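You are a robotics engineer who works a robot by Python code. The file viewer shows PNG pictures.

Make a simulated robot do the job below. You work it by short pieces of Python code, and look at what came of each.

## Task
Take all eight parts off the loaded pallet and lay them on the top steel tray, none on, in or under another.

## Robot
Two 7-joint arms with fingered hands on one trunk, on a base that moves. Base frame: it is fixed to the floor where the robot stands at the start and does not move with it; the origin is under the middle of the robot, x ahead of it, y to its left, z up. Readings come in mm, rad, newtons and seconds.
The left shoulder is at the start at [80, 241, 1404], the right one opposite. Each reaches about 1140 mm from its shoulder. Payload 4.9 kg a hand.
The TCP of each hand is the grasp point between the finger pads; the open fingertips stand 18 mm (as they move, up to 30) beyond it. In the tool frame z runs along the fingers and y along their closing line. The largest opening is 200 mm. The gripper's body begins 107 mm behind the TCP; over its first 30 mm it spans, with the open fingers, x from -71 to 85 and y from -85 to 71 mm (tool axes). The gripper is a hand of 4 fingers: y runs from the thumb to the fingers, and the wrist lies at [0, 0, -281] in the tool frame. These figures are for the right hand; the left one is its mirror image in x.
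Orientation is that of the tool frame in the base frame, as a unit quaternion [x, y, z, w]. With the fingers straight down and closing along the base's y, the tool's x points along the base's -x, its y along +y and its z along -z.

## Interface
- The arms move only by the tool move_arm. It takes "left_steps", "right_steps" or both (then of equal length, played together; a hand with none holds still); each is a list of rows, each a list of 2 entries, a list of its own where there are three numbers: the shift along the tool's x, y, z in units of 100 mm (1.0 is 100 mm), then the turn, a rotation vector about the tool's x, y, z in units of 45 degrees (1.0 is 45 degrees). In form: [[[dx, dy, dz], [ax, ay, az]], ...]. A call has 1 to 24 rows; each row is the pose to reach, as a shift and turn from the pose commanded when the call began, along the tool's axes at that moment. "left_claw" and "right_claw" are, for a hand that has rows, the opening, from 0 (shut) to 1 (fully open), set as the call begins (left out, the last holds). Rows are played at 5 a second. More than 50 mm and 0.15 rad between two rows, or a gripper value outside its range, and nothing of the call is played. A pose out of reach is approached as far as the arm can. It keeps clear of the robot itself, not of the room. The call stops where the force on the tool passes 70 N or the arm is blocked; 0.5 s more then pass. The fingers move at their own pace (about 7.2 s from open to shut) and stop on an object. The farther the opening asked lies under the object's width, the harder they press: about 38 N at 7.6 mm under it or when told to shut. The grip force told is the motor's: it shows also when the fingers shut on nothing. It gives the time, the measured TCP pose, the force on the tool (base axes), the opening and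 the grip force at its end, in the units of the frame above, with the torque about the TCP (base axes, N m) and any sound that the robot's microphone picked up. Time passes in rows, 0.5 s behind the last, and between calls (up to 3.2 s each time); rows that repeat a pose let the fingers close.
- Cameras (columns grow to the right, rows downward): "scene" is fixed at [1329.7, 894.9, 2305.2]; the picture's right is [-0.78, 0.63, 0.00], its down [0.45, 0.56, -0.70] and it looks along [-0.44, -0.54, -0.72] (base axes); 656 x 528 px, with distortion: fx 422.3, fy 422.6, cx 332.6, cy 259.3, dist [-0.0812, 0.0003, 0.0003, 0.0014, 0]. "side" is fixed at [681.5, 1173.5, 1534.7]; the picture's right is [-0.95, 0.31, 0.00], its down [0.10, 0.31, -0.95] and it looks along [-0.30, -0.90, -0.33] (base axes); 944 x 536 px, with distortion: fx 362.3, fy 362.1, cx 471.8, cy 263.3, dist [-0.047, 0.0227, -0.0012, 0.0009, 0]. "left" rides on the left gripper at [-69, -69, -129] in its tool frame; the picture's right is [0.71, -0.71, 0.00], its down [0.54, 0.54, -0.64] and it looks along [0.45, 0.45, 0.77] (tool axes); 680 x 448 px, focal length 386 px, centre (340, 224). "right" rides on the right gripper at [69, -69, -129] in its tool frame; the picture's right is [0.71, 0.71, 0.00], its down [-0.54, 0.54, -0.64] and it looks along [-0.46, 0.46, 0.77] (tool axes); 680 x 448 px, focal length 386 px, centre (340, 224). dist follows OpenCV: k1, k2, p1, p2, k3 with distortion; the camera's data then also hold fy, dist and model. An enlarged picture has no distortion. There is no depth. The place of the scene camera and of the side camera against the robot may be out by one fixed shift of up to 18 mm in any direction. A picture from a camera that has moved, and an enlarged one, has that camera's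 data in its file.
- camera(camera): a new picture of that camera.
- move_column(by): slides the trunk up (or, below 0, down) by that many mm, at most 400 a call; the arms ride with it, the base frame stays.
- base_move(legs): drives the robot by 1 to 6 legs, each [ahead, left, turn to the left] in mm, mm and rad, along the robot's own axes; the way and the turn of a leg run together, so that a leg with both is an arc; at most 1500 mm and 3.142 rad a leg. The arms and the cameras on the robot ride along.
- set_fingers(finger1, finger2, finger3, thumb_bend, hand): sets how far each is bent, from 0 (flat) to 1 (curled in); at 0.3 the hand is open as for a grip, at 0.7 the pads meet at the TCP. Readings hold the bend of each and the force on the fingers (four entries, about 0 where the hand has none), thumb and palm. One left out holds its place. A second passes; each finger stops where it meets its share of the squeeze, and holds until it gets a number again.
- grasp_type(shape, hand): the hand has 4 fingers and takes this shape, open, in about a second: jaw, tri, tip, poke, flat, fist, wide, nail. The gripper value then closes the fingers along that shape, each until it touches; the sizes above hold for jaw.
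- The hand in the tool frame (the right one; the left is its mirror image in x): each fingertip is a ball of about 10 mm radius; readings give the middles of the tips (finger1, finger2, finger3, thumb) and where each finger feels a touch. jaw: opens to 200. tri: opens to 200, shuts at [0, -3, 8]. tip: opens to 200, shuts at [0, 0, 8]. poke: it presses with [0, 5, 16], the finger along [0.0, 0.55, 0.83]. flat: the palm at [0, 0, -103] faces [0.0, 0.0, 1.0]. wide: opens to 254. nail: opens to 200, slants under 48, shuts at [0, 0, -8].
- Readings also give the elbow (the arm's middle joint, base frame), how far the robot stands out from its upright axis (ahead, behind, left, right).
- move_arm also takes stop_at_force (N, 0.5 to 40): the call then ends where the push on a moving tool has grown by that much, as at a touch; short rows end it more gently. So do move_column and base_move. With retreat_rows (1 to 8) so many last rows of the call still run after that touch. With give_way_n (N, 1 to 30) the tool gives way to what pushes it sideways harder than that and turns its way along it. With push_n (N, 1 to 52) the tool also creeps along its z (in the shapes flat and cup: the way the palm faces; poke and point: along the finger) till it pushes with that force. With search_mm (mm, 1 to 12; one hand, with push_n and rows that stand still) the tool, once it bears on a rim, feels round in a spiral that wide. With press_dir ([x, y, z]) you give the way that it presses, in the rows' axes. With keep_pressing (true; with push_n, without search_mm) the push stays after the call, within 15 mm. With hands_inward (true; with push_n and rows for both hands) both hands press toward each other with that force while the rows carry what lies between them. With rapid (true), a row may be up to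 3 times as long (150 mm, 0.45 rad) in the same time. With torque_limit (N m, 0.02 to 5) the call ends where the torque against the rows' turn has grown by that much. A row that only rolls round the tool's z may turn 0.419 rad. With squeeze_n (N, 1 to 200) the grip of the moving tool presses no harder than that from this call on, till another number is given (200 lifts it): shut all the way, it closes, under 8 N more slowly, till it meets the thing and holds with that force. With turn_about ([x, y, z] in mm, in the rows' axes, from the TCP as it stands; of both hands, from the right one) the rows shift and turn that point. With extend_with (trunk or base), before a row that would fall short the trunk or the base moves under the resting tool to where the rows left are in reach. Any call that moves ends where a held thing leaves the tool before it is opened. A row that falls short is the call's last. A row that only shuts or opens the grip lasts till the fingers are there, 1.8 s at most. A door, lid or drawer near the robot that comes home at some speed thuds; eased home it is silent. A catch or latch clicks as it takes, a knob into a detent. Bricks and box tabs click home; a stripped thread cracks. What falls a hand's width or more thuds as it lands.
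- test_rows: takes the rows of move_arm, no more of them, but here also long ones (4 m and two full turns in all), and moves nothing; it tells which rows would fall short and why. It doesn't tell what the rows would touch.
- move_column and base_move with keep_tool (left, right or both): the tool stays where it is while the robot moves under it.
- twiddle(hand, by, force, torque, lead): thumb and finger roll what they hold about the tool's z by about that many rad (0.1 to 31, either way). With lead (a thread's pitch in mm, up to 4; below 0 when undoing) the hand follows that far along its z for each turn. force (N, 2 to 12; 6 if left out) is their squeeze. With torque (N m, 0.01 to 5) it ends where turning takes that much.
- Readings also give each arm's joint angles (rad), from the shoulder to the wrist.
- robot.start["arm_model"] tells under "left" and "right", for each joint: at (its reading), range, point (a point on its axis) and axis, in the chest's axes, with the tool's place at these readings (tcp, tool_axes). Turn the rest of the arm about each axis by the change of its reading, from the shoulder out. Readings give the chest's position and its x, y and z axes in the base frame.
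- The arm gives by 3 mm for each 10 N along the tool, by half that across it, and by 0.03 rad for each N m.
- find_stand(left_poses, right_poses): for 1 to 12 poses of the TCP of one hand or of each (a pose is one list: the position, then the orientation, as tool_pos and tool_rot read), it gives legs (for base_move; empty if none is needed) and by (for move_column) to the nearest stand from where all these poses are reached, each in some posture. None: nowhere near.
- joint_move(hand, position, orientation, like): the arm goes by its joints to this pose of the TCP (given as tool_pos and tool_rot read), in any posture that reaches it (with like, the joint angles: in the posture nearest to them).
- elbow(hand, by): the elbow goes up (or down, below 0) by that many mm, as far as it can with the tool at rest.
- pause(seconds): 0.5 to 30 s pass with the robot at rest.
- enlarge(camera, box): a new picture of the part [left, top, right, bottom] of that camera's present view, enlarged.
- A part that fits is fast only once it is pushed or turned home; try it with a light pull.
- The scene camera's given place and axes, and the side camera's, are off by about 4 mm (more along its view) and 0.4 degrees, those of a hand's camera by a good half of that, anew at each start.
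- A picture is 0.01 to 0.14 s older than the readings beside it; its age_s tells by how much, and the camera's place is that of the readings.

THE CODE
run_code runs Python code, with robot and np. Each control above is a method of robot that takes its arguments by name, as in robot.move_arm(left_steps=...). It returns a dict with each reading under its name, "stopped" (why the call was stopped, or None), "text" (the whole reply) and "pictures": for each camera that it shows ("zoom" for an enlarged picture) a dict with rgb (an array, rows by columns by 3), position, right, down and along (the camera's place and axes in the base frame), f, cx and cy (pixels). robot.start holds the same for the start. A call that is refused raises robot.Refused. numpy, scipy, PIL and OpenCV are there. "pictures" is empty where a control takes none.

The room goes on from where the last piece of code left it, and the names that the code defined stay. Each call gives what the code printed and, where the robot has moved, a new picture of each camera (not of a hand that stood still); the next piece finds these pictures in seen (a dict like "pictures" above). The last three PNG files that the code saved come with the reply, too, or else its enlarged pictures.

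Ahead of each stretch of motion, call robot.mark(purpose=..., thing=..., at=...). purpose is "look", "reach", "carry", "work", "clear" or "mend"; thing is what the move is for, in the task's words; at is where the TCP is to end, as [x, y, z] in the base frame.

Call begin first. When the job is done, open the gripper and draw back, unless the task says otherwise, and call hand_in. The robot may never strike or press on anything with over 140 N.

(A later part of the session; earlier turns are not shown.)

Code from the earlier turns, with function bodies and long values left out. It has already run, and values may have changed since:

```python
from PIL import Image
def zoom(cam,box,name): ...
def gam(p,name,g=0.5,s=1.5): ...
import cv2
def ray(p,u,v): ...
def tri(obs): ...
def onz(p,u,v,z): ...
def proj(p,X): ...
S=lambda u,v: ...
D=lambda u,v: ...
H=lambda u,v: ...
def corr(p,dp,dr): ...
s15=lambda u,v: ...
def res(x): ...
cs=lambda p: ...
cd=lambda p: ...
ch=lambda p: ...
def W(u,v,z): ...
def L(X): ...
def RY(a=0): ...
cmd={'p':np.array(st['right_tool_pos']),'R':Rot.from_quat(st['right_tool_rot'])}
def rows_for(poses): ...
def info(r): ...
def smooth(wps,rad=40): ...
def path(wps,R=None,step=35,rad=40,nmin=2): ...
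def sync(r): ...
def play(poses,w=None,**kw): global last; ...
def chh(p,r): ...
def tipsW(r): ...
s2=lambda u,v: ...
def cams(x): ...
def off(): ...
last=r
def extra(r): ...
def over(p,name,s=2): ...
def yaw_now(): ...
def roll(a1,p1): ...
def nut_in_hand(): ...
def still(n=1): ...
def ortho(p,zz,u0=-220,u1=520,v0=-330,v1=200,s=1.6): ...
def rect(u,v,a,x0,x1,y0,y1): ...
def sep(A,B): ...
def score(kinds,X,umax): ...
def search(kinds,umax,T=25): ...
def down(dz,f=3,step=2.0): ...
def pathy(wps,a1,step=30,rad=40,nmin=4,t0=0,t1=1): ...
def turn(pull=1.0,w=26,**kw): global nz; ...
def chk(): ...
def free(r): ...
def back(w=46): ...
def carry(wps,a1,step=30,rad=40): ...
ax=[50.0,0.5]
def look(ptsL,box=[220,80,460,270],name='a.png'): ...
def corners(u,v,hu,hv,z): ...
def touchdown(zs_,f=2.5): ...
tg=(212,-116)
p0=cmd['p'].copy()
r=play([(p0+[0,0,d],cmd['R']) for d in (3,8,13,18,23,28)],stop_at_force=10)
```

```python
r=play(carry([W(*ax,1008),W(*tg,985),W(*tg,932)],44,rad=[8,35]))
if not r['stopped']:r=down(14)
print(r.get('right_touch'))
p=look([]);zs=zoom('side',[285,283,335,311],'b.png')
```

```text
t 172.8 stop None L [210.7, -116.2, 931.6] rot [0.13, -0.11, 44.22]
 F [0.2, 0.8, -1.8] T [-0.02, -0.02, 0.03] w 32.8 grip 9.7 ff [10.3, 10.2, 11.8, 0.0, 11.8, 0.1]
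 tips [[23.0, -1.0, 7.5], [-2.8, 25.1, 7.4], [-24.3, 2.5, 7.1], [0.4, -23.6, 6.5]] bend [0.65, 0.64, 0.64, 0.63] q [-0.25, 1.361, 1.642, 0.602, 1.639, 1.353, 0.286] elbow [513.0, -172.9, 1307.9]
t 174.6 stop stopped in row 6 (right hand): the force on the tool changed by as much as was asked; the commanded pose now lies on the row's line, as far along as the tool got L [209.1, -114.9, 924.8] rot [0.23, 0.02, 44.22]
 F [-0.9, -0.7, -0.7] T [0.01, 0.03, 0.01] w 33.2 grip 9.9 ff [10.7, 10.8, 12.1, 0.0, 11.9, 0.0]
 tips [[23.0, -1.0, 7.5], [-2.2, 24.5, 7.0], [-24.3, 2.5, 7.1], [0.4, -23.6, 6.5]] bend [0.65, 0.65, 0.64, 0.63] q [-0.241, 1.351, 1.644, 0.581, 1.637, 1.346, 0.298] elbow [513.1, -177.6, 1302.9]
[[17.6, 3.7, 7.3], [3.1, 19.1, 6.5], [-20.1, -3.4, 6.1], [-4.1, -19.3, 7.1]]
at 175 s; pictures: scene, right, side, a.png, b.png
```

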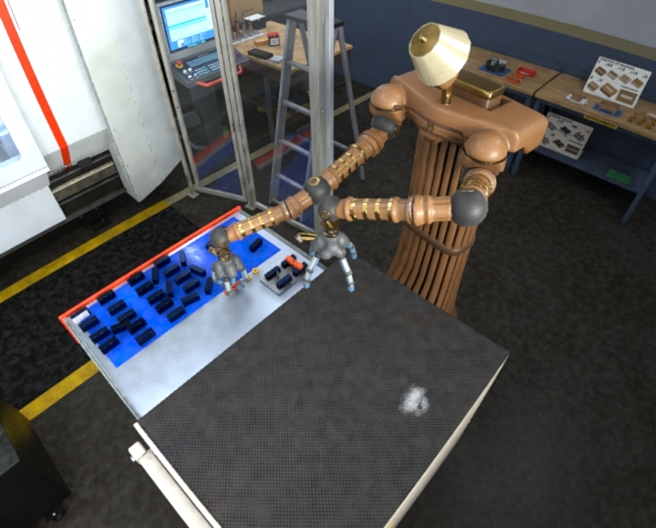

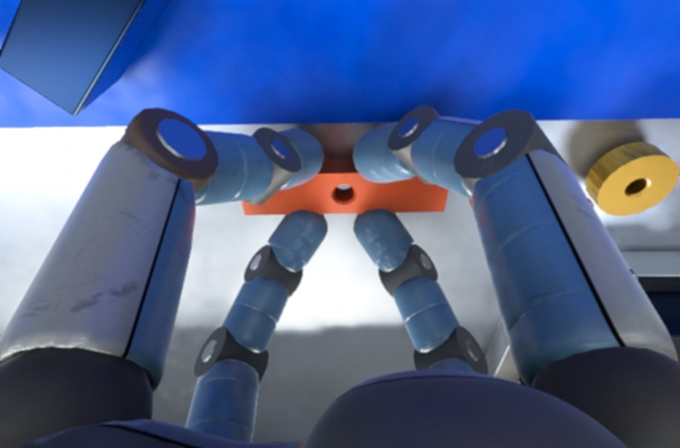

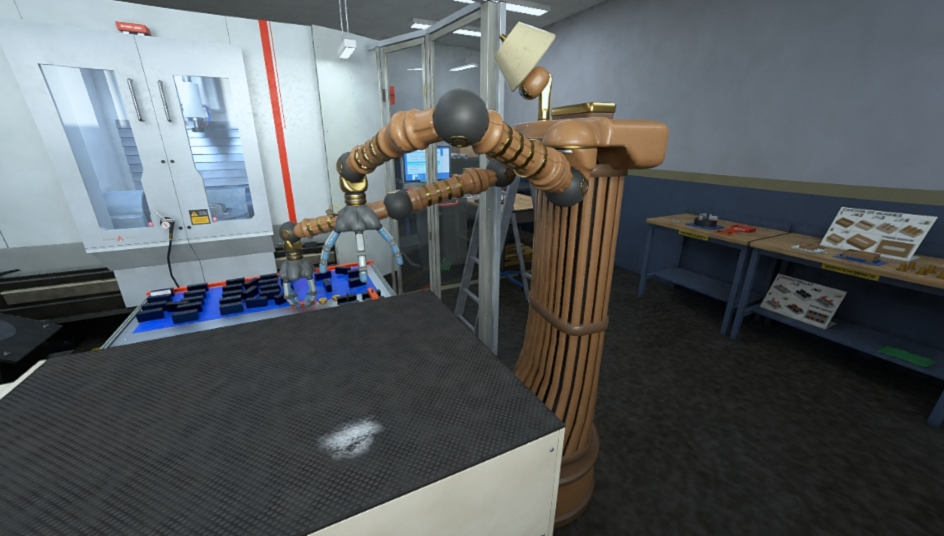

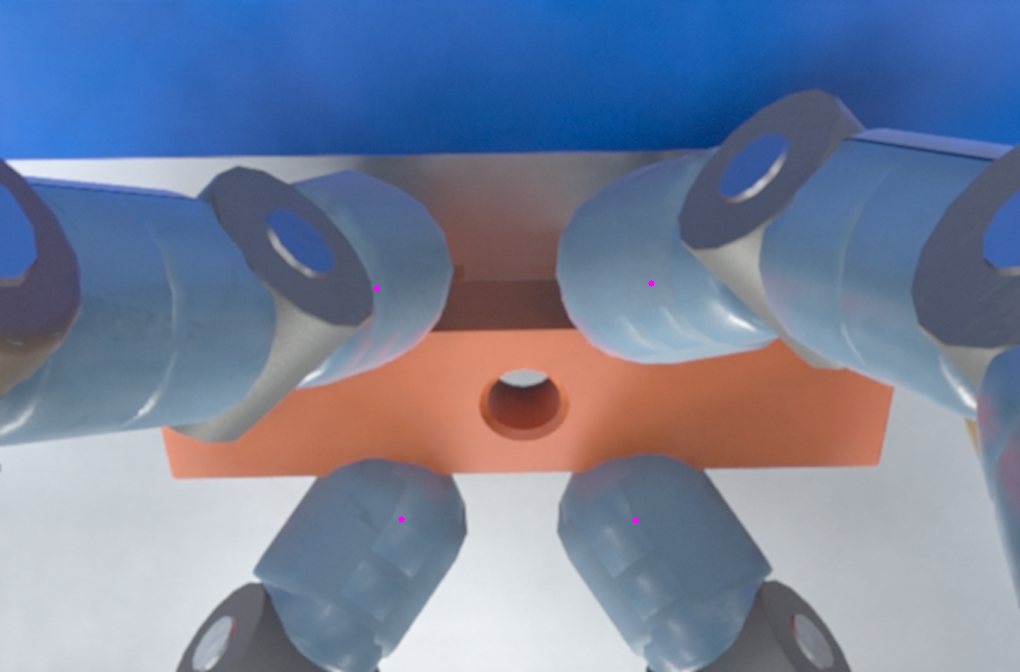

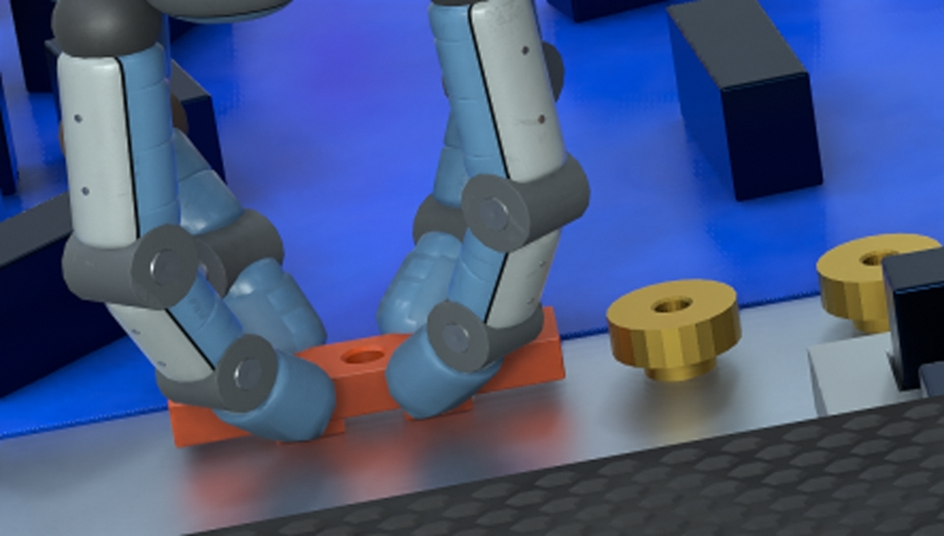

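```python
robot.mark(purpose='clear',thing='far orange strap',at=W(*tg,960).tolist())
r=play(still(1),w=48,squeeze_n=200)
assert np.hypot(*np.array(r['right_fingertips'])[:,:2].T).min()>30
robot.mark(purpose='reach',thing='near orange strap on the pallet',at=W(-47,0,965).tolist())
ax=[-46.3,0.4]
r=play(pathy([W(*tg,985),W(120,-70,1010),W(*ax,1010),W(*ax,982)],45,rad=[35,40,22],step=38))
p=look(corners(-47,0,10.75,45.5,958.8)+[(-47,0,972.6)]);print([L(t) for t in tipsW(last)])
```

```text
t 175.8 stop None L [209.3, -114.9, 924.3] rot [0.13, -0.11, 44.22]
 F [-0.3, 0.1, 0.2] T [-0.01, 0.01, 0.01] w 49.1 grip 0.1 ff [0.0, 0.1, 0.1, 0.1, 0.0, 0.0]
 tips [[32.8, 0.1, 8.1], [0.0, 33.0, 7.7], [-33.6, 1.4, 7.8], [0.1, -33.4, 7.9]] bend [0.61, 0.61, 0.61, 0.6] q [-0.239, 1.351, 1.644, 0.578, 1.637, 1.342, 0.298] elbow [513.4, -178.9, 1299.5]
t 179.6 stop None L [-49.0, -0.7, 981.5] rot [0.23, 0.02, 44.63]
 F [0.5, 0.2, -0.6] T [0.0, -0.02, 0.0] w 48.9 grip 0.1 ff [0.1, 0.1, 0.0, 0.0, 0.1, 0.0]
 tips [[32.8, 0.1, 8.1], [-0.1, 34.4, 7.9], [-33.7, 0.6, 8.0], [0.1, -33.4, 7.9]] bend [0.61, 0.6, 0.6, 0.6] q [-0.977, 1.436, 1.782, 1.89, 1.775, 1.417, -0.3] elbow [360.9, 101.9, 1336.2]
[array([-72.4, -23.6, 973.3]), array([-73.1,  23.9, 973.7]), array([-25.5,  23.4, 973.6]), array([-25.6, -24.5, 973.5])]
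at 180 s; pictures: scene, right, side, a.png
```

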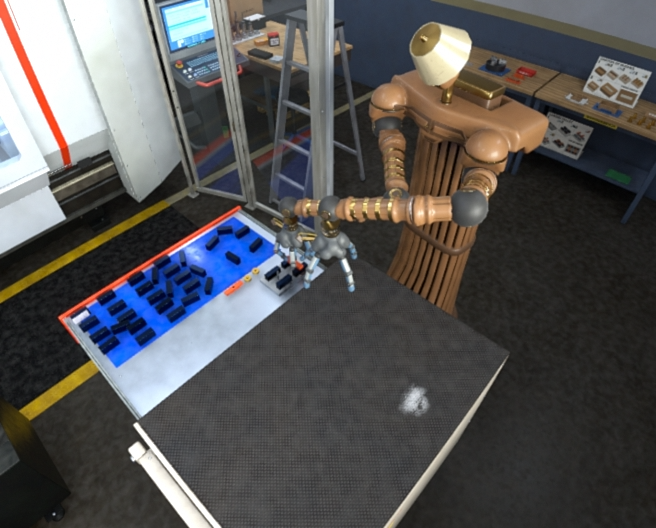

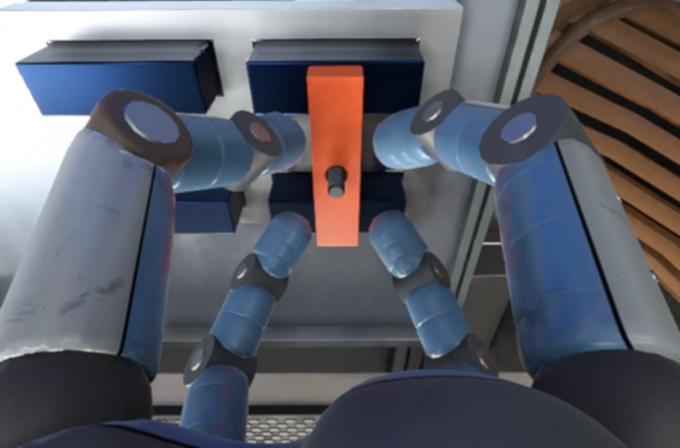

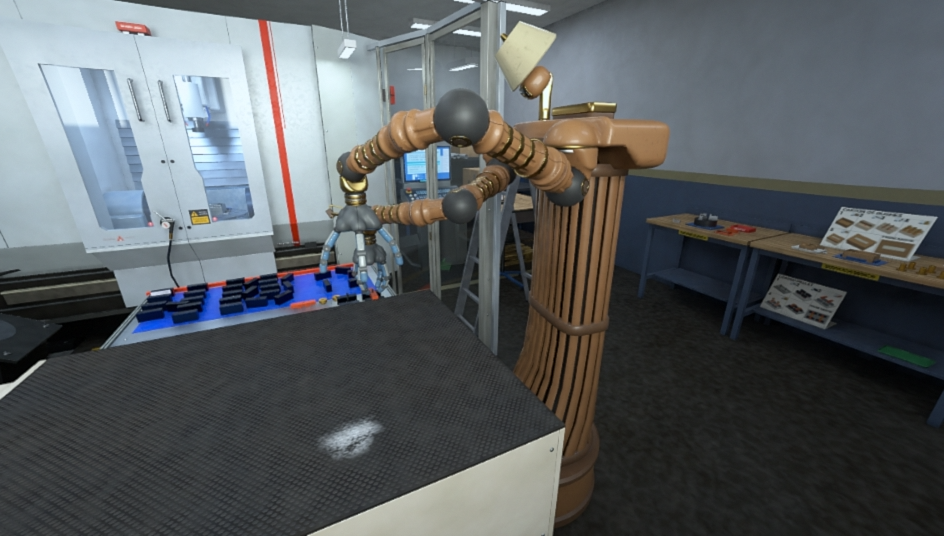

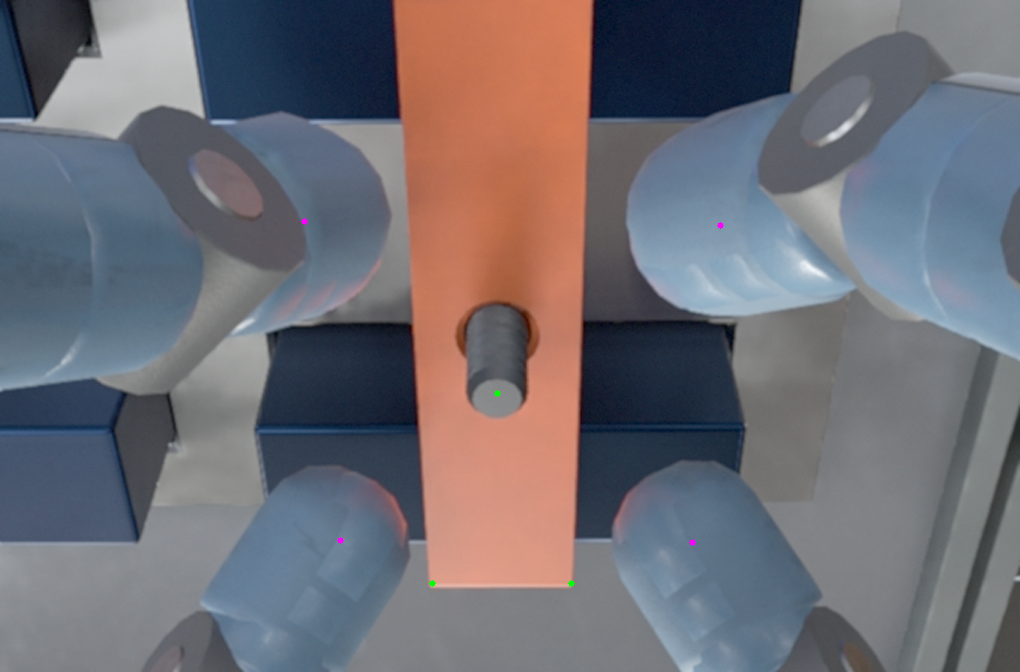

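```python
def touchdown(uv,zs_,f=2.5):
    R=cmd['R']
    r=play([(W(*uv,z),R) for z in zs_],stop_at_force=f)
    if r['stopped']:cmd['p']=W(*uv,r['right_tool_pos'][2]);cmd['R']=R
    return r
ax=[-44.8,0.8]
r=touchdown(ax,[978,973,969,966.5,965,963.5])
assert r['right_tool_pos'][2]<968.5
r=play(still(1),w=0,squeeze_n=10);print(r.get('right_touch'))
assert min(np.array(r['right_finger forces'])[[0,1,2,4]])>2
tg=(208,-56)
robot.mark(purpose='carry',thing='near orange strap',at=W(*tg,924).tolist())
p0=cmd['p'].copy()
r=play([(p0+[0,0,d],cmd['R']) for d in (3,8,13,18,23,28)],stop_at_force=10);print(r.get('right_touch'))
p=look([]);zs=zoom('side',[345,270,395,298],'b.png')
print(robot.test_rows(right_steps=rows_for([(W(*tg,1005),RY(-45)),(W(*tg,920),RY(-45)),(W(208,10,935),RY(-45)),(W(208,76,1000),RY(-45)),(W(208,76,935),RY(-45))]))['text'])
```

```text
t 181.2 stop stopped in row 5 (right hand): the force on the tool changed by as much as was asked; the commanded pose now lies on the row's line, as far along as the tool got L [-46.2, 0.8, 965.7] rot [0.24, -0.1, 45.14]
 F [1.0, 1.0, 0.4] T [0.01, -0.01, 0.01] w 49.0 grip 0.0 ff [0.0, 0.0, 0.0, 0.0, 0.0, 0.0]
 tips [[32.8, 0.1, 8.1], [-0.1, 34.4, 7.9], [-34.6, 0.1, 8.0], [0.1, -33.4, 7.9]] bend [0.61, 0.6, 0.6, 0.6] q [-0.972, 1.421, 1.798, 1.871, 1.789, 1.403, -0.298] elbow [361.5, 96.8, 1328.7]
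t 182.6 stop None L [-46.3, -0.7, 966.2] rot [0.24, -0.1, 45.14]
 F [0.3, -0.9, 0.0] T [0.02, 0.02, -0.01] w 34.1 grip 6.7 ff [5.8, 5.2, 5.2, 0.0, 5.9, 0.0]
 tips [[26.1, 1.3, 7.1], [1.5, 24.6, 6.0], [-23.6, -2.9, 7.4], [-0.2, -25.9, 6.8]] bend [0.64, 0.64, 0.65, 0.63] q [-0.972, 1.419, 1.799, 1.871, 1.791, 1.401, -0.298] elbow [362.9, 102.4, 1325.5]
[[19.7, -2.5, 8.0], [-2.9, 19.7, 7.0], [-19.0, 4.6, 7.0], [4.2, -18.8, 7.2]]
t 184.3 stop None L [-46.3, 0.5, 994.2] rot [0.13, -0.11, 45.14]
 F [0.7, 0.5, -2.4] T [-0.01, 0.02, 0.04] w 33.3 grip 10.3 ff [10.2, 8.2, 8.1, 0.0, 10.5, 0.1]
 tips [[25.4, 1.2, 7.5], [3.0, 24.0, 6.5], [-23.8, -0.6, 7.0], [0.6, -24.8, 8.1]] bend [0.64, 0.65, 0.65, 0.63] q [-0.976, 1.454, 1.765, 1.892, 1.751, 1.428, -0.304] elbow [360.7, 103.2, 1343.2]
[[20.4, -3.9, 7.2], [-3.5, 19.2, 7.2], [-18.4, 3.8, 7.2], [4.7, -20.1, 7.8]]
every row is in reach
right fingertips at the last pose, as now bent (base frame): [[861.0, -72.0, 928.0], [893.0, -67.0, 929.0], [899.0, -103.0, 928.0], [866.0, -108.0, 927.0]]
at 184 s; pictures: scene, right, side, a.png, b.png
```

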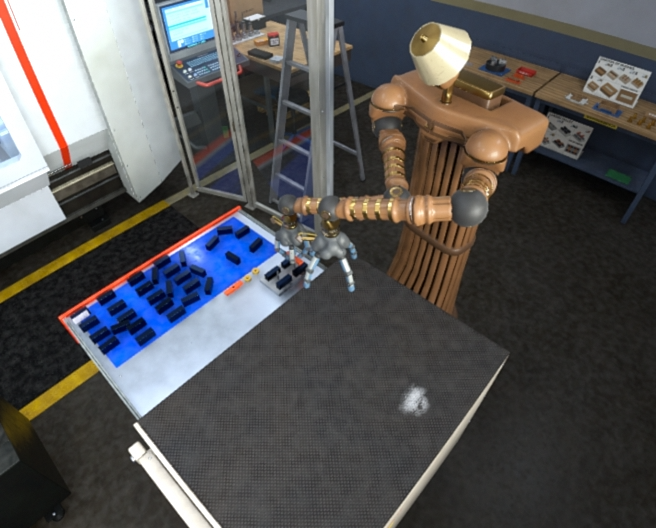

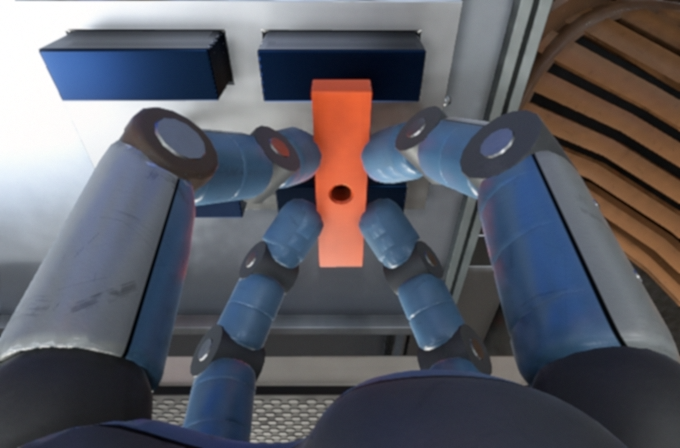

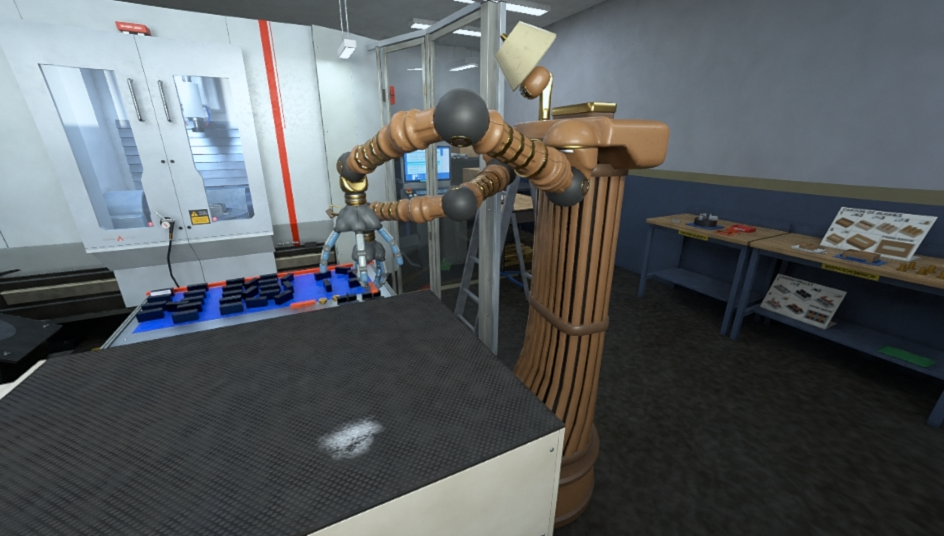

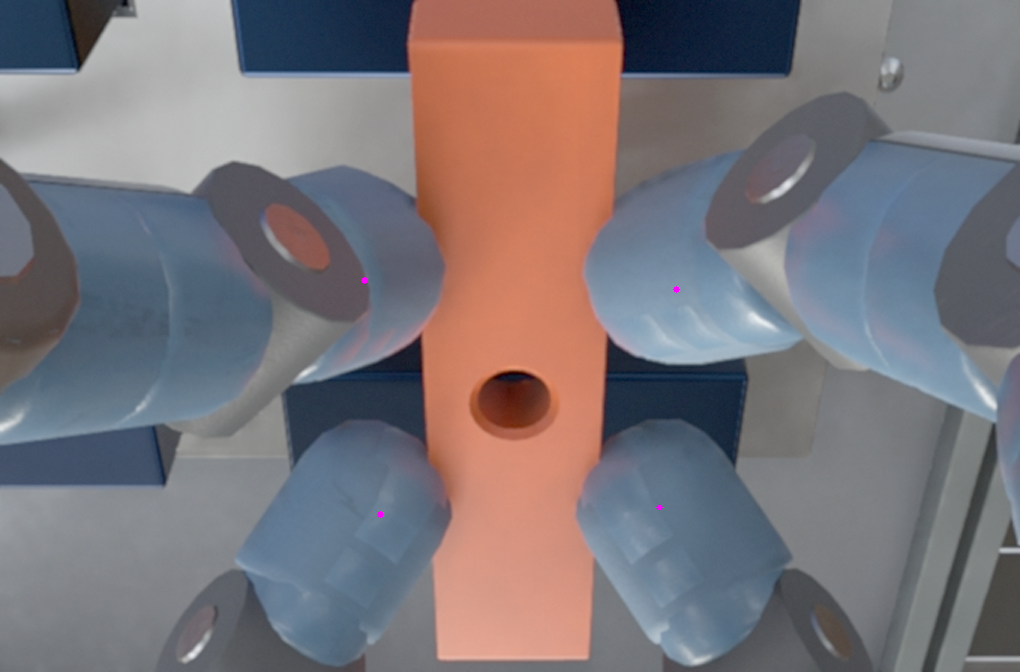

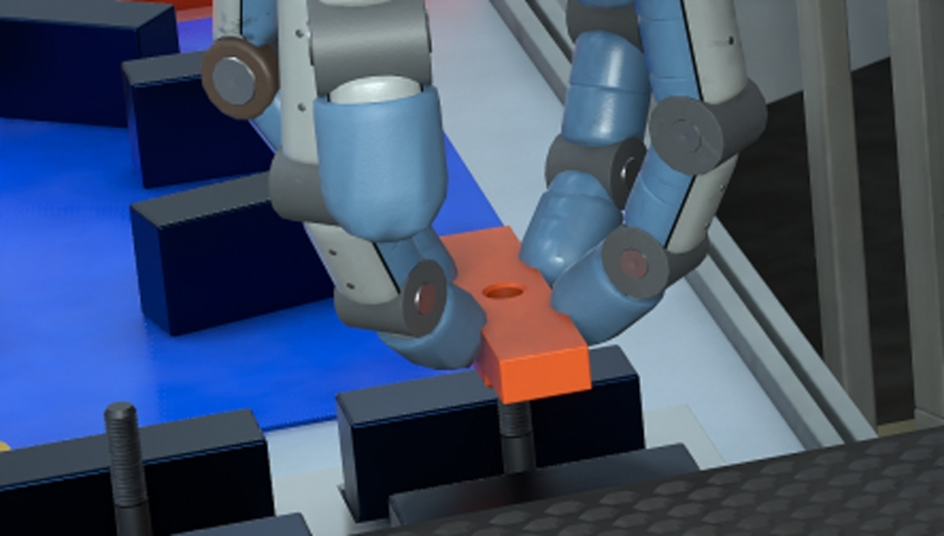

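```python
tg=(210,-54)
r=play(carry([W(*ax,1012),W(120,-35,1012),W(*tg,985),W(*tg,932)],-45,rad=[10,40,30]))
assert not r['stopped']
r=down(14);print(r.get('right_touch'))
assert r['stopped'] and abs(r['right_tool_pos'][2]-924.5)<3.5
robot.mark(purpose='clear',thing='near orange strap',at=W(*tg,960).tolist())
r=play(still(1),w=48,squeeze_n=200)
assert np.hypot(*np.array(r['right_fingertips'])[:,:2].T).min()>30
B={'b1':(-47.0,-35.8),'b2':(-46.7,35.8),'b3':(48.7,-36.1),'b4':(49.2,35.8)}
b=B['b4'];robot.mark(purpose='reach',thing='far inner block on the pallet',at=W(*b,946).tolist())
ax=[b[0]+1.5,b[1]+.5]
r=play(pathy([W(*tg,990),W(130,0,1006),W(*ax,1006),W(*ax,975)],-45,rad=[35,30,18],step=36),w=52)
p=look(corners(*b,37.1,11.25,947));print([L(t) for t in tipsW(last)])
zt=zoom('scene',[205,250,315,330],'b.png')
```

```text
t 188.7 stop None L [208.3, -55.4, 931.5] rot [0.12, 0.01, -45.07]
 F [0.3, 0.0, -2.1] T [0.03, -0.02, 0.01] w 32.7 grip 10.7 ff [10.8, 10.4, 9.9, 0.1, 11.2, 0.0]
 tips [[25.0, 0.7, 7.9], [0.3, 25.5, 7.8], [-23.8, -0.6, 7.0], [0.1, -24.6, 6.3]] bend [0.64, 0.64, 0.65, 0.63] q [-0.374, 1.381, 1.712, 0.707, 1.592, 1.33, 1.862] elbow [501.9, -120.3, 1314.3]
t 190.5 stop stopped in row 6 (right hand): the force on the tool changed by as much as was asked; the commanded pose now lies on the row's line, as far along as the tool got L [207.8, -55.2, 923.3] rot [0.23, 0.02, -44.97]
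 F [0.1, 0.5, -0.6] T [-0.02, 0.03, 0.01] w 32.7 grip 9.6 ff [10.9, 11.0, 10.5, 0.1, 11.3, 0.0]
 tips [[25.0, 0.7, 7.9], [1.3, 24.6, 7.0], [-23.8, -0.6, 7.0], [0.1, -24.6, 6.3]] bend [0.64, 0.64, 0.65, 0.63] q [-0.37, 1.372, 1.714, 0.698, 1.595, 1.321, 1.868] elbow [504.3, -118.8, 1310.1]
[[18.7, -3.8, 7.7], [-4.1, 19.8, 6.8], [-19.3, 4.6, 7.0], [4.9, -20.0, 8.3]]
t 191.6 stop None L [208.1, -55.7, 923.0] rot [0.12, 0.01, -44.97]
 F [0.6, -0.2, -0.5] T [-0.04, -0.02, -0.03] w 49.3 grip 0.1 ff [0.0, 0.1, 0.0, 0.0, 0.1, 0.1]
 tips [[33.6, 0.3, 7.9], [0.2, 33.8, 9.0], [-34.3, 0.0, 7.7], [-0.1, -33.3, 8.4]] bend [0.6, 0.6, 0.61, 0.6] q [-0.367, 1.37, 1.714, 0.689, 1.593, 1.321, 1.871] elbow [503.8, -123.4, 1311.3]
t 195.0 stop None L [49.1, 35.2, 974.4] rot [0.12, 0.01, -44.97]
 F [-0.2, 0.2, -0.2] T [0.02, -0.01, 0.0] w 51.8 grip 0.1 ff [0.0, 0.0, 0.0, 0.0, 0.0, 0.1]
 tips [[34.6, -0.2, 9.6], [-0.3, 34.1, 8.5], [-36.2, -0.4, 8.1], [-0.2, -35.6, 7.6]] bend [0.6, 0.6, 0.6, 0.59] q [-0.887, 1.482, 1.798, 1.574, 1.667, 1.342, 1.501] elbow [393.5, 76.9, 1354.8]
[array([ 24.5,  59.6, 964.8]), array([ 73.5,  59.2, 966. ]), array([ 74.5,   9.4, 966.3]), array([ 24.1,   9.9, 966.7])]
at 195 s; pictures: scene, right, side, a.png, b.png
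```

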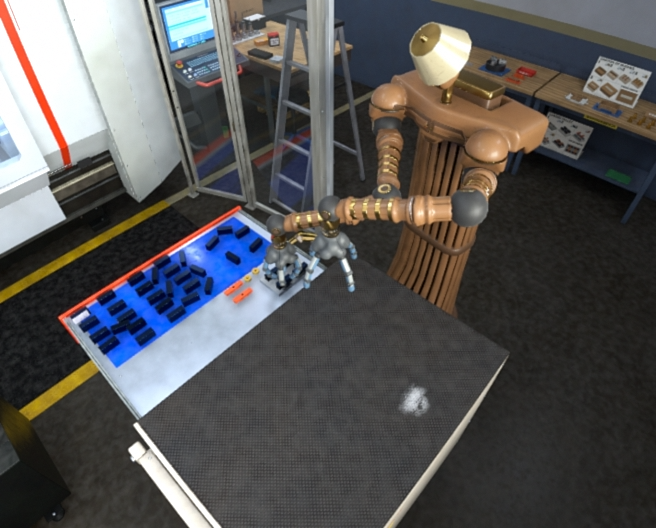

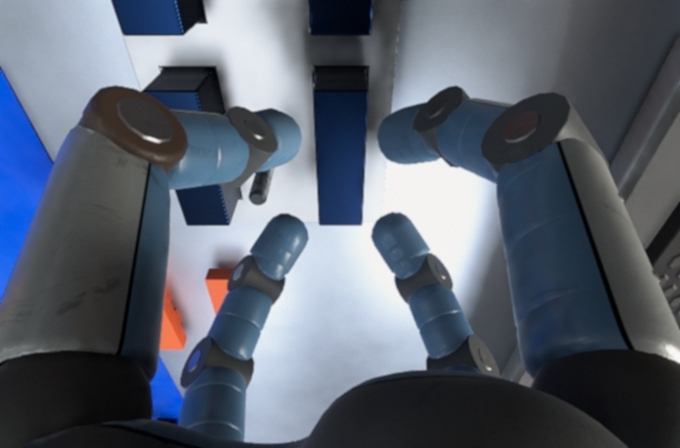

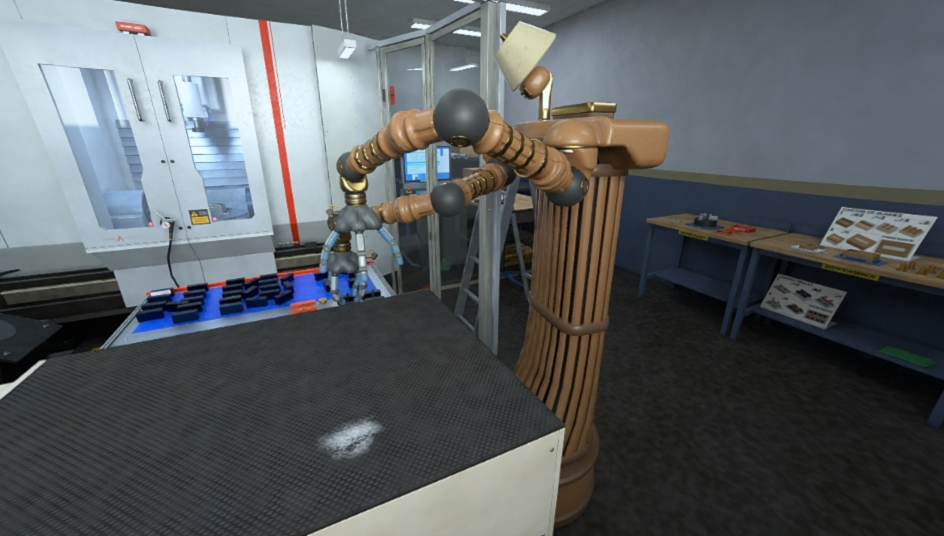

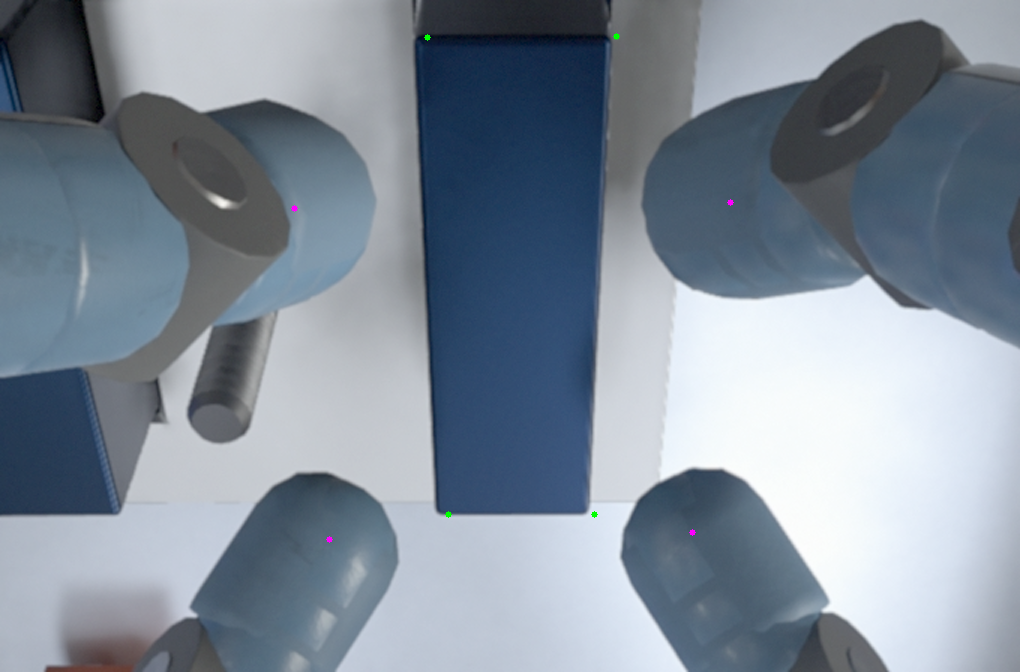

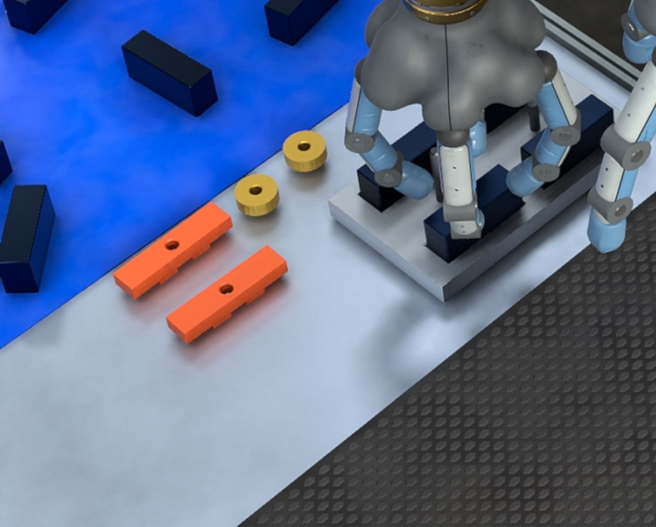

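```python
def grab_block(name,tg):
    r=play(path([W(*ax,947.5)],step=12));assert not r['stopped'] and max(r['right_finger forces'])<1
    r=play(still(1),w=0,squeeze_n=15);print(r.get('right_touch'))
    assert min(np.array(r['right_finger forces'])[[0,1,2,4]])>3
    robot.mark(purpose='carry',thing=name,at=W(*tg,935).tolist())
    p0=cmd['p'].copy()
    r=play([(p0+[0,0,d],cmd['R']) for d in (3,8,13)],stop_at_force=14);print(r.get('right_touch'))
    return r
tg=(210,10)
r=grab_block('far inner block',tg)
p=look([]);zt=zoom('scene',[260,262,310,302],'b.png')
```

```text
t 196.7 stop None L [49.7, 36.9, 948.9] rot [0.12, 0.01, -44.97]
 F [0.6, 0.2, 0.3] T [0.01, -0.02, -0.01] w 51.8 grip 0.0 ff [0.1, 0.0, 0.0, 0.0, 0.0, 0.0]
 tips [[34.6, -0.2, 9.6], [-0.3, 34.1, 8.5], [-36.2, -0.4, 8.1], [-0.2, -35.6, 7.6]] bend [0.6, 0.6, 0.6, 0.59] q [-0.883, 1.44, 1.813, 1.55, 1.705, 1.323, 1.511] elbow [389.2, 75.5, 1338.8]
t 198.2 stop None L [48.2, 36.3, 946.6] rot [0.0, 0.0, -44.97]
 F [-0.1, -0.6, -0.5] T [-0.04, 0.01, 0.09] w 37.2 grip 14.8 ff [11.0, 10.7, 10.8, 0.0, 11.9, 0.0]
 tips [[24.3, 3.0, 5.6], [2.7, 22.9, 6.1], [-24.4, -4.0, 6.5], [0.3, -27.5, 7.0]] bend [0.65, 0.65, 0.65, 0.62] q [-0.883, 1.44, 1.815, 1.548, 1.703, 1.323, 1.511] elbow [389.2, 75.5, 1338.8]
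[[18.5, -1.5, 5.9], [-2.8, 19.0, 6.4], [-18.5, 1.4, 5.1], [5.9, -21.6, 7.0]]
t 199.3 stop None L [48.5, 35.7, 961.6] rot [0.12, 0.01, -44.97]
 F [-0.1, -0.1, -0.7] T [-0.02, 0.0, 0.03] w 37.4 grip 14.9 ff [15.2, 12.2, 13.2, 0.0, 14.1, 0.1]
 tips [[23.4, 2.0, 6.5], [2.7, 22.9, 6.1], [-24.6, -3.6, 5.9], [0.3, -27.5, 7.0]] bend [0.65, 0.65, 0.65, 0.62] q [-0.887, 1.456, 1.803, 1.564, 1.691, 1.335, 1.506] elbow [392.5, 78.0, 1341.5]
[[18.4, -2.1, 6.8], [-1.9, 17.4, 7.1], [-19.2, 1.6, 6.0], [4.3, -22.4, 7.2]]
at 199 s; pictures: scene, right, side, a.png, b.png
```

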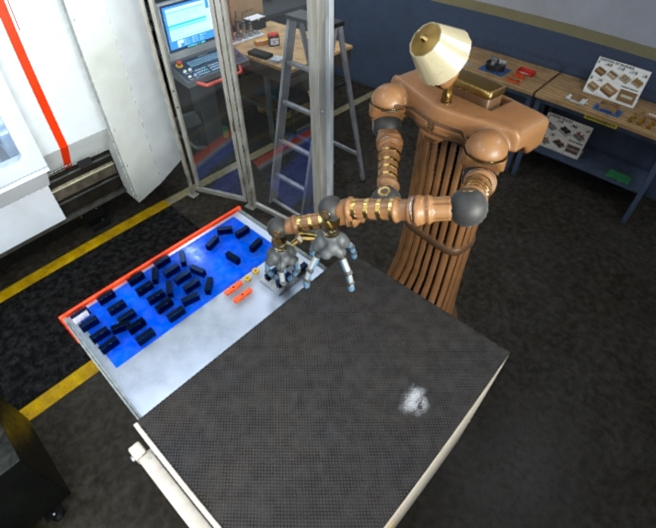

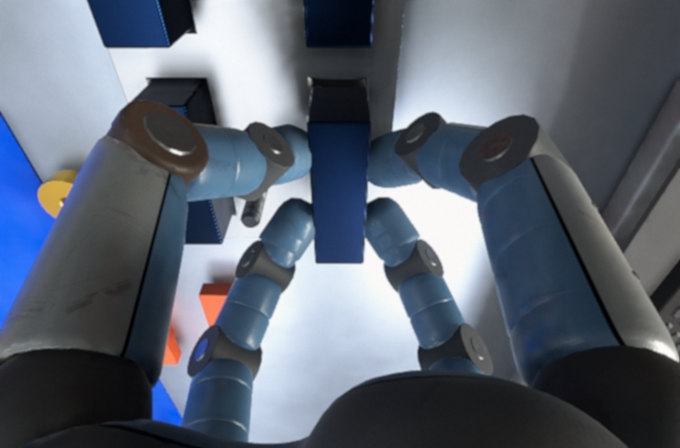

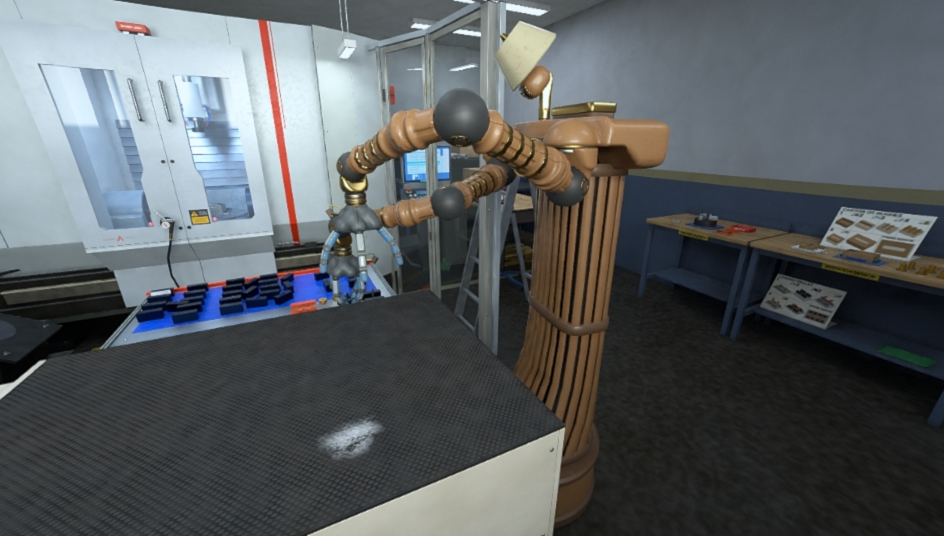

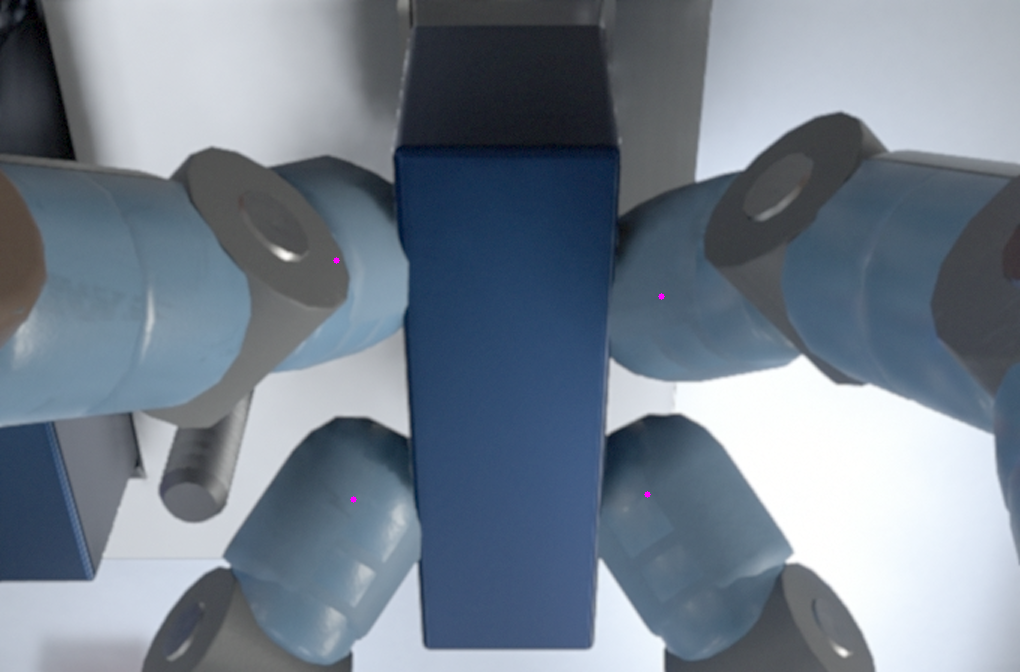

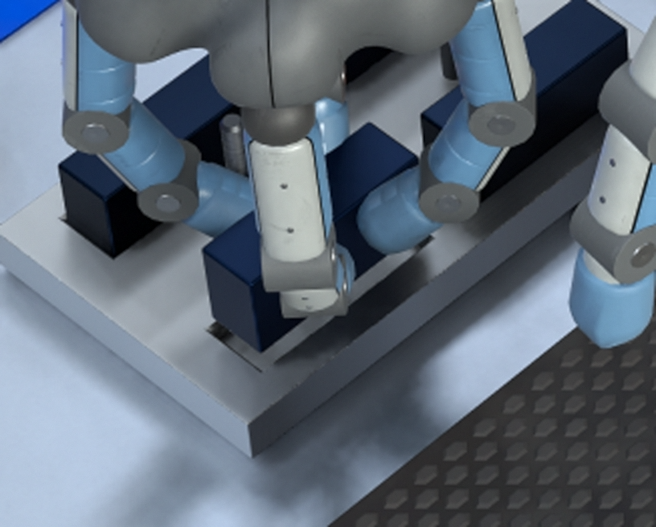

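```python
def put_block(name,tg,zapp=944,mid=[],ztop=1000):
    wps=[W(*ax,1010)]+mid+[W(*tg,ztop),W(*tg,zapp)]
    r=play(carry(wps,-45,step=32,rad=[14]+[35]*(len(wps)-2)));assert not r['stopped']
    r=down(18);print(r.get('right_touch'))
    assert r['stopped'] and abs(r['right_tool_pos'][2]-935)<4.5
    robot.mark(purpose='clear',thing=name,at=W(*tg,990).tolist())
    r=play(still(1),w=52,squeeze_n=200)
    assert np.hypot(*np.array(r['right_fingertips'])[:,:2].T).min()>30.5 and max(r['right_finger forces'])<1
put_block('far inner block',tg,mid=[W(130,30,1008)],ztop=990)
b=B['b2'];robot.mark(purpose='reach',thing='near inner block on the pallet',at=W(*b,947).tolist())
ax=[b[0]+1.8,b[1]+.5]
r=play(pathy([W(*tg,1006),W(*ax,1008),W(*ax,975)],-45,rad=[40,16],step=40))
p=look(corners(*b,37.1,11.25,947));print([L(t) for t in tipsW(last)])
zt=zoom('scene',[205,250,315,330],'b.png')
```

```text
t 202.2 stop None L [208.6, 9.0, 945.2] rot [0.12, 0.01, -44.97]
 F [-0.6, 0.0, -1.1] T [-0.05, 0.01, 0.01] w 37.3 grip 14.6 ff [17.0, 16.1, 16.6, 0.1, 16.6, 0.0]
 tips [[22.5, 3.0, 6.7], [1.4, 23.3, 8.0], [-24.6, -3.6, 5.9], [0.3, -27.5, 7.0]] bend [0.65, 0.65, 0.65, 0.62] q [-0.478, 1.405, 1.73, 0.764, 1.576, 1.337, 1.911] elbow [490.0, -77.7, 1325.2]
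t 204.1 stop stopped in row 7 (right hand): the force on the tool changed by as much as was asked; the commanded pose now lies on the row's line, as far along as the tool got L [210.4, 10.1, 934.2] rot [0.13, -0.11, -45.07]
 F [1.4, 0.0, -1.7] T [0.0, -0.05, -0.01] w 37.6 grip 15.1 ff [17.3, 16.3, 17.4, 0.0, 16.2, 0.1]
 tips [[22.5, 3.0, 6.7], [1.4, 23.3, 8.0], [-24.6, -3.6, 5.9], [0.3, -27.5, 7.0]] bend [0.65, 0.65, 0.65, 0.62] q [-0.471, 1.393, 1.731, 0.745, 1.58, 1.325, 1.922] elbow [489.1, -77.8, 1317.4]
[[19.2, -1.8, 6.9], [-2.6, 18.7, 7.4], [-20.2, 1.9, 6.4], [5.2, -21.7, 6.6]]
t 206.0 stop None L [208.4, 10.2, 935.5] rot [0.12, 0.01, -44.97]
 F [-0.2, -0.1, -0.6] T [-0.01, 0.01, -0.02] w 53.0 grip 0.0 ff [0.1, 0.0, 0.0, 0.0, 0.0, 0.0]
 tips [[35.8, 0.2, 8.0], [0.3, 35.3, 8.2], [-35.8, -0.3, 8.2], [-0.9, -35.2, 8.6]] bend [0.6, 0.6, 0.6, 0.6] q [-0.475, 1.391, 1.733, 0.752, 1.58, 1.325, 1.916] elbow [489.9, -76.4, 1316.4]
t 209.6 stop None L [-46.3, 37.1, 974.5] rot [0.12, 0.01, -44.97]
 F [0.4, -1.2, -0.7] T [-0.01, -0.02, -0.03] w 53.0 grip 0.1 ff [0.0, 0.1, 0.0, 0.0, 0.0, 0.1]
 tips [[35.8, 0.2, 8.0], [0.3, 35.3, 8.2], [-35.8, -0.3, 8.2], [-0.9, -35.2, 8.6]] bend [0.6, 0.6, 0.6, 0.6] q [-1.025, 1.489, 1.85, 1.878, 1.742, 1.328, 1.326] elbow [344.0, 115.6, 1364.8]
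[array([-71.5,  62.6, 966.5]), array([-21.6,  62.3, 966.4]), array([-21.2,  11.6, 966.3]), array([-70.5,  11.6, 965.8])]
at 210 s; pictures: scene, right, side, a.png, b.png
```

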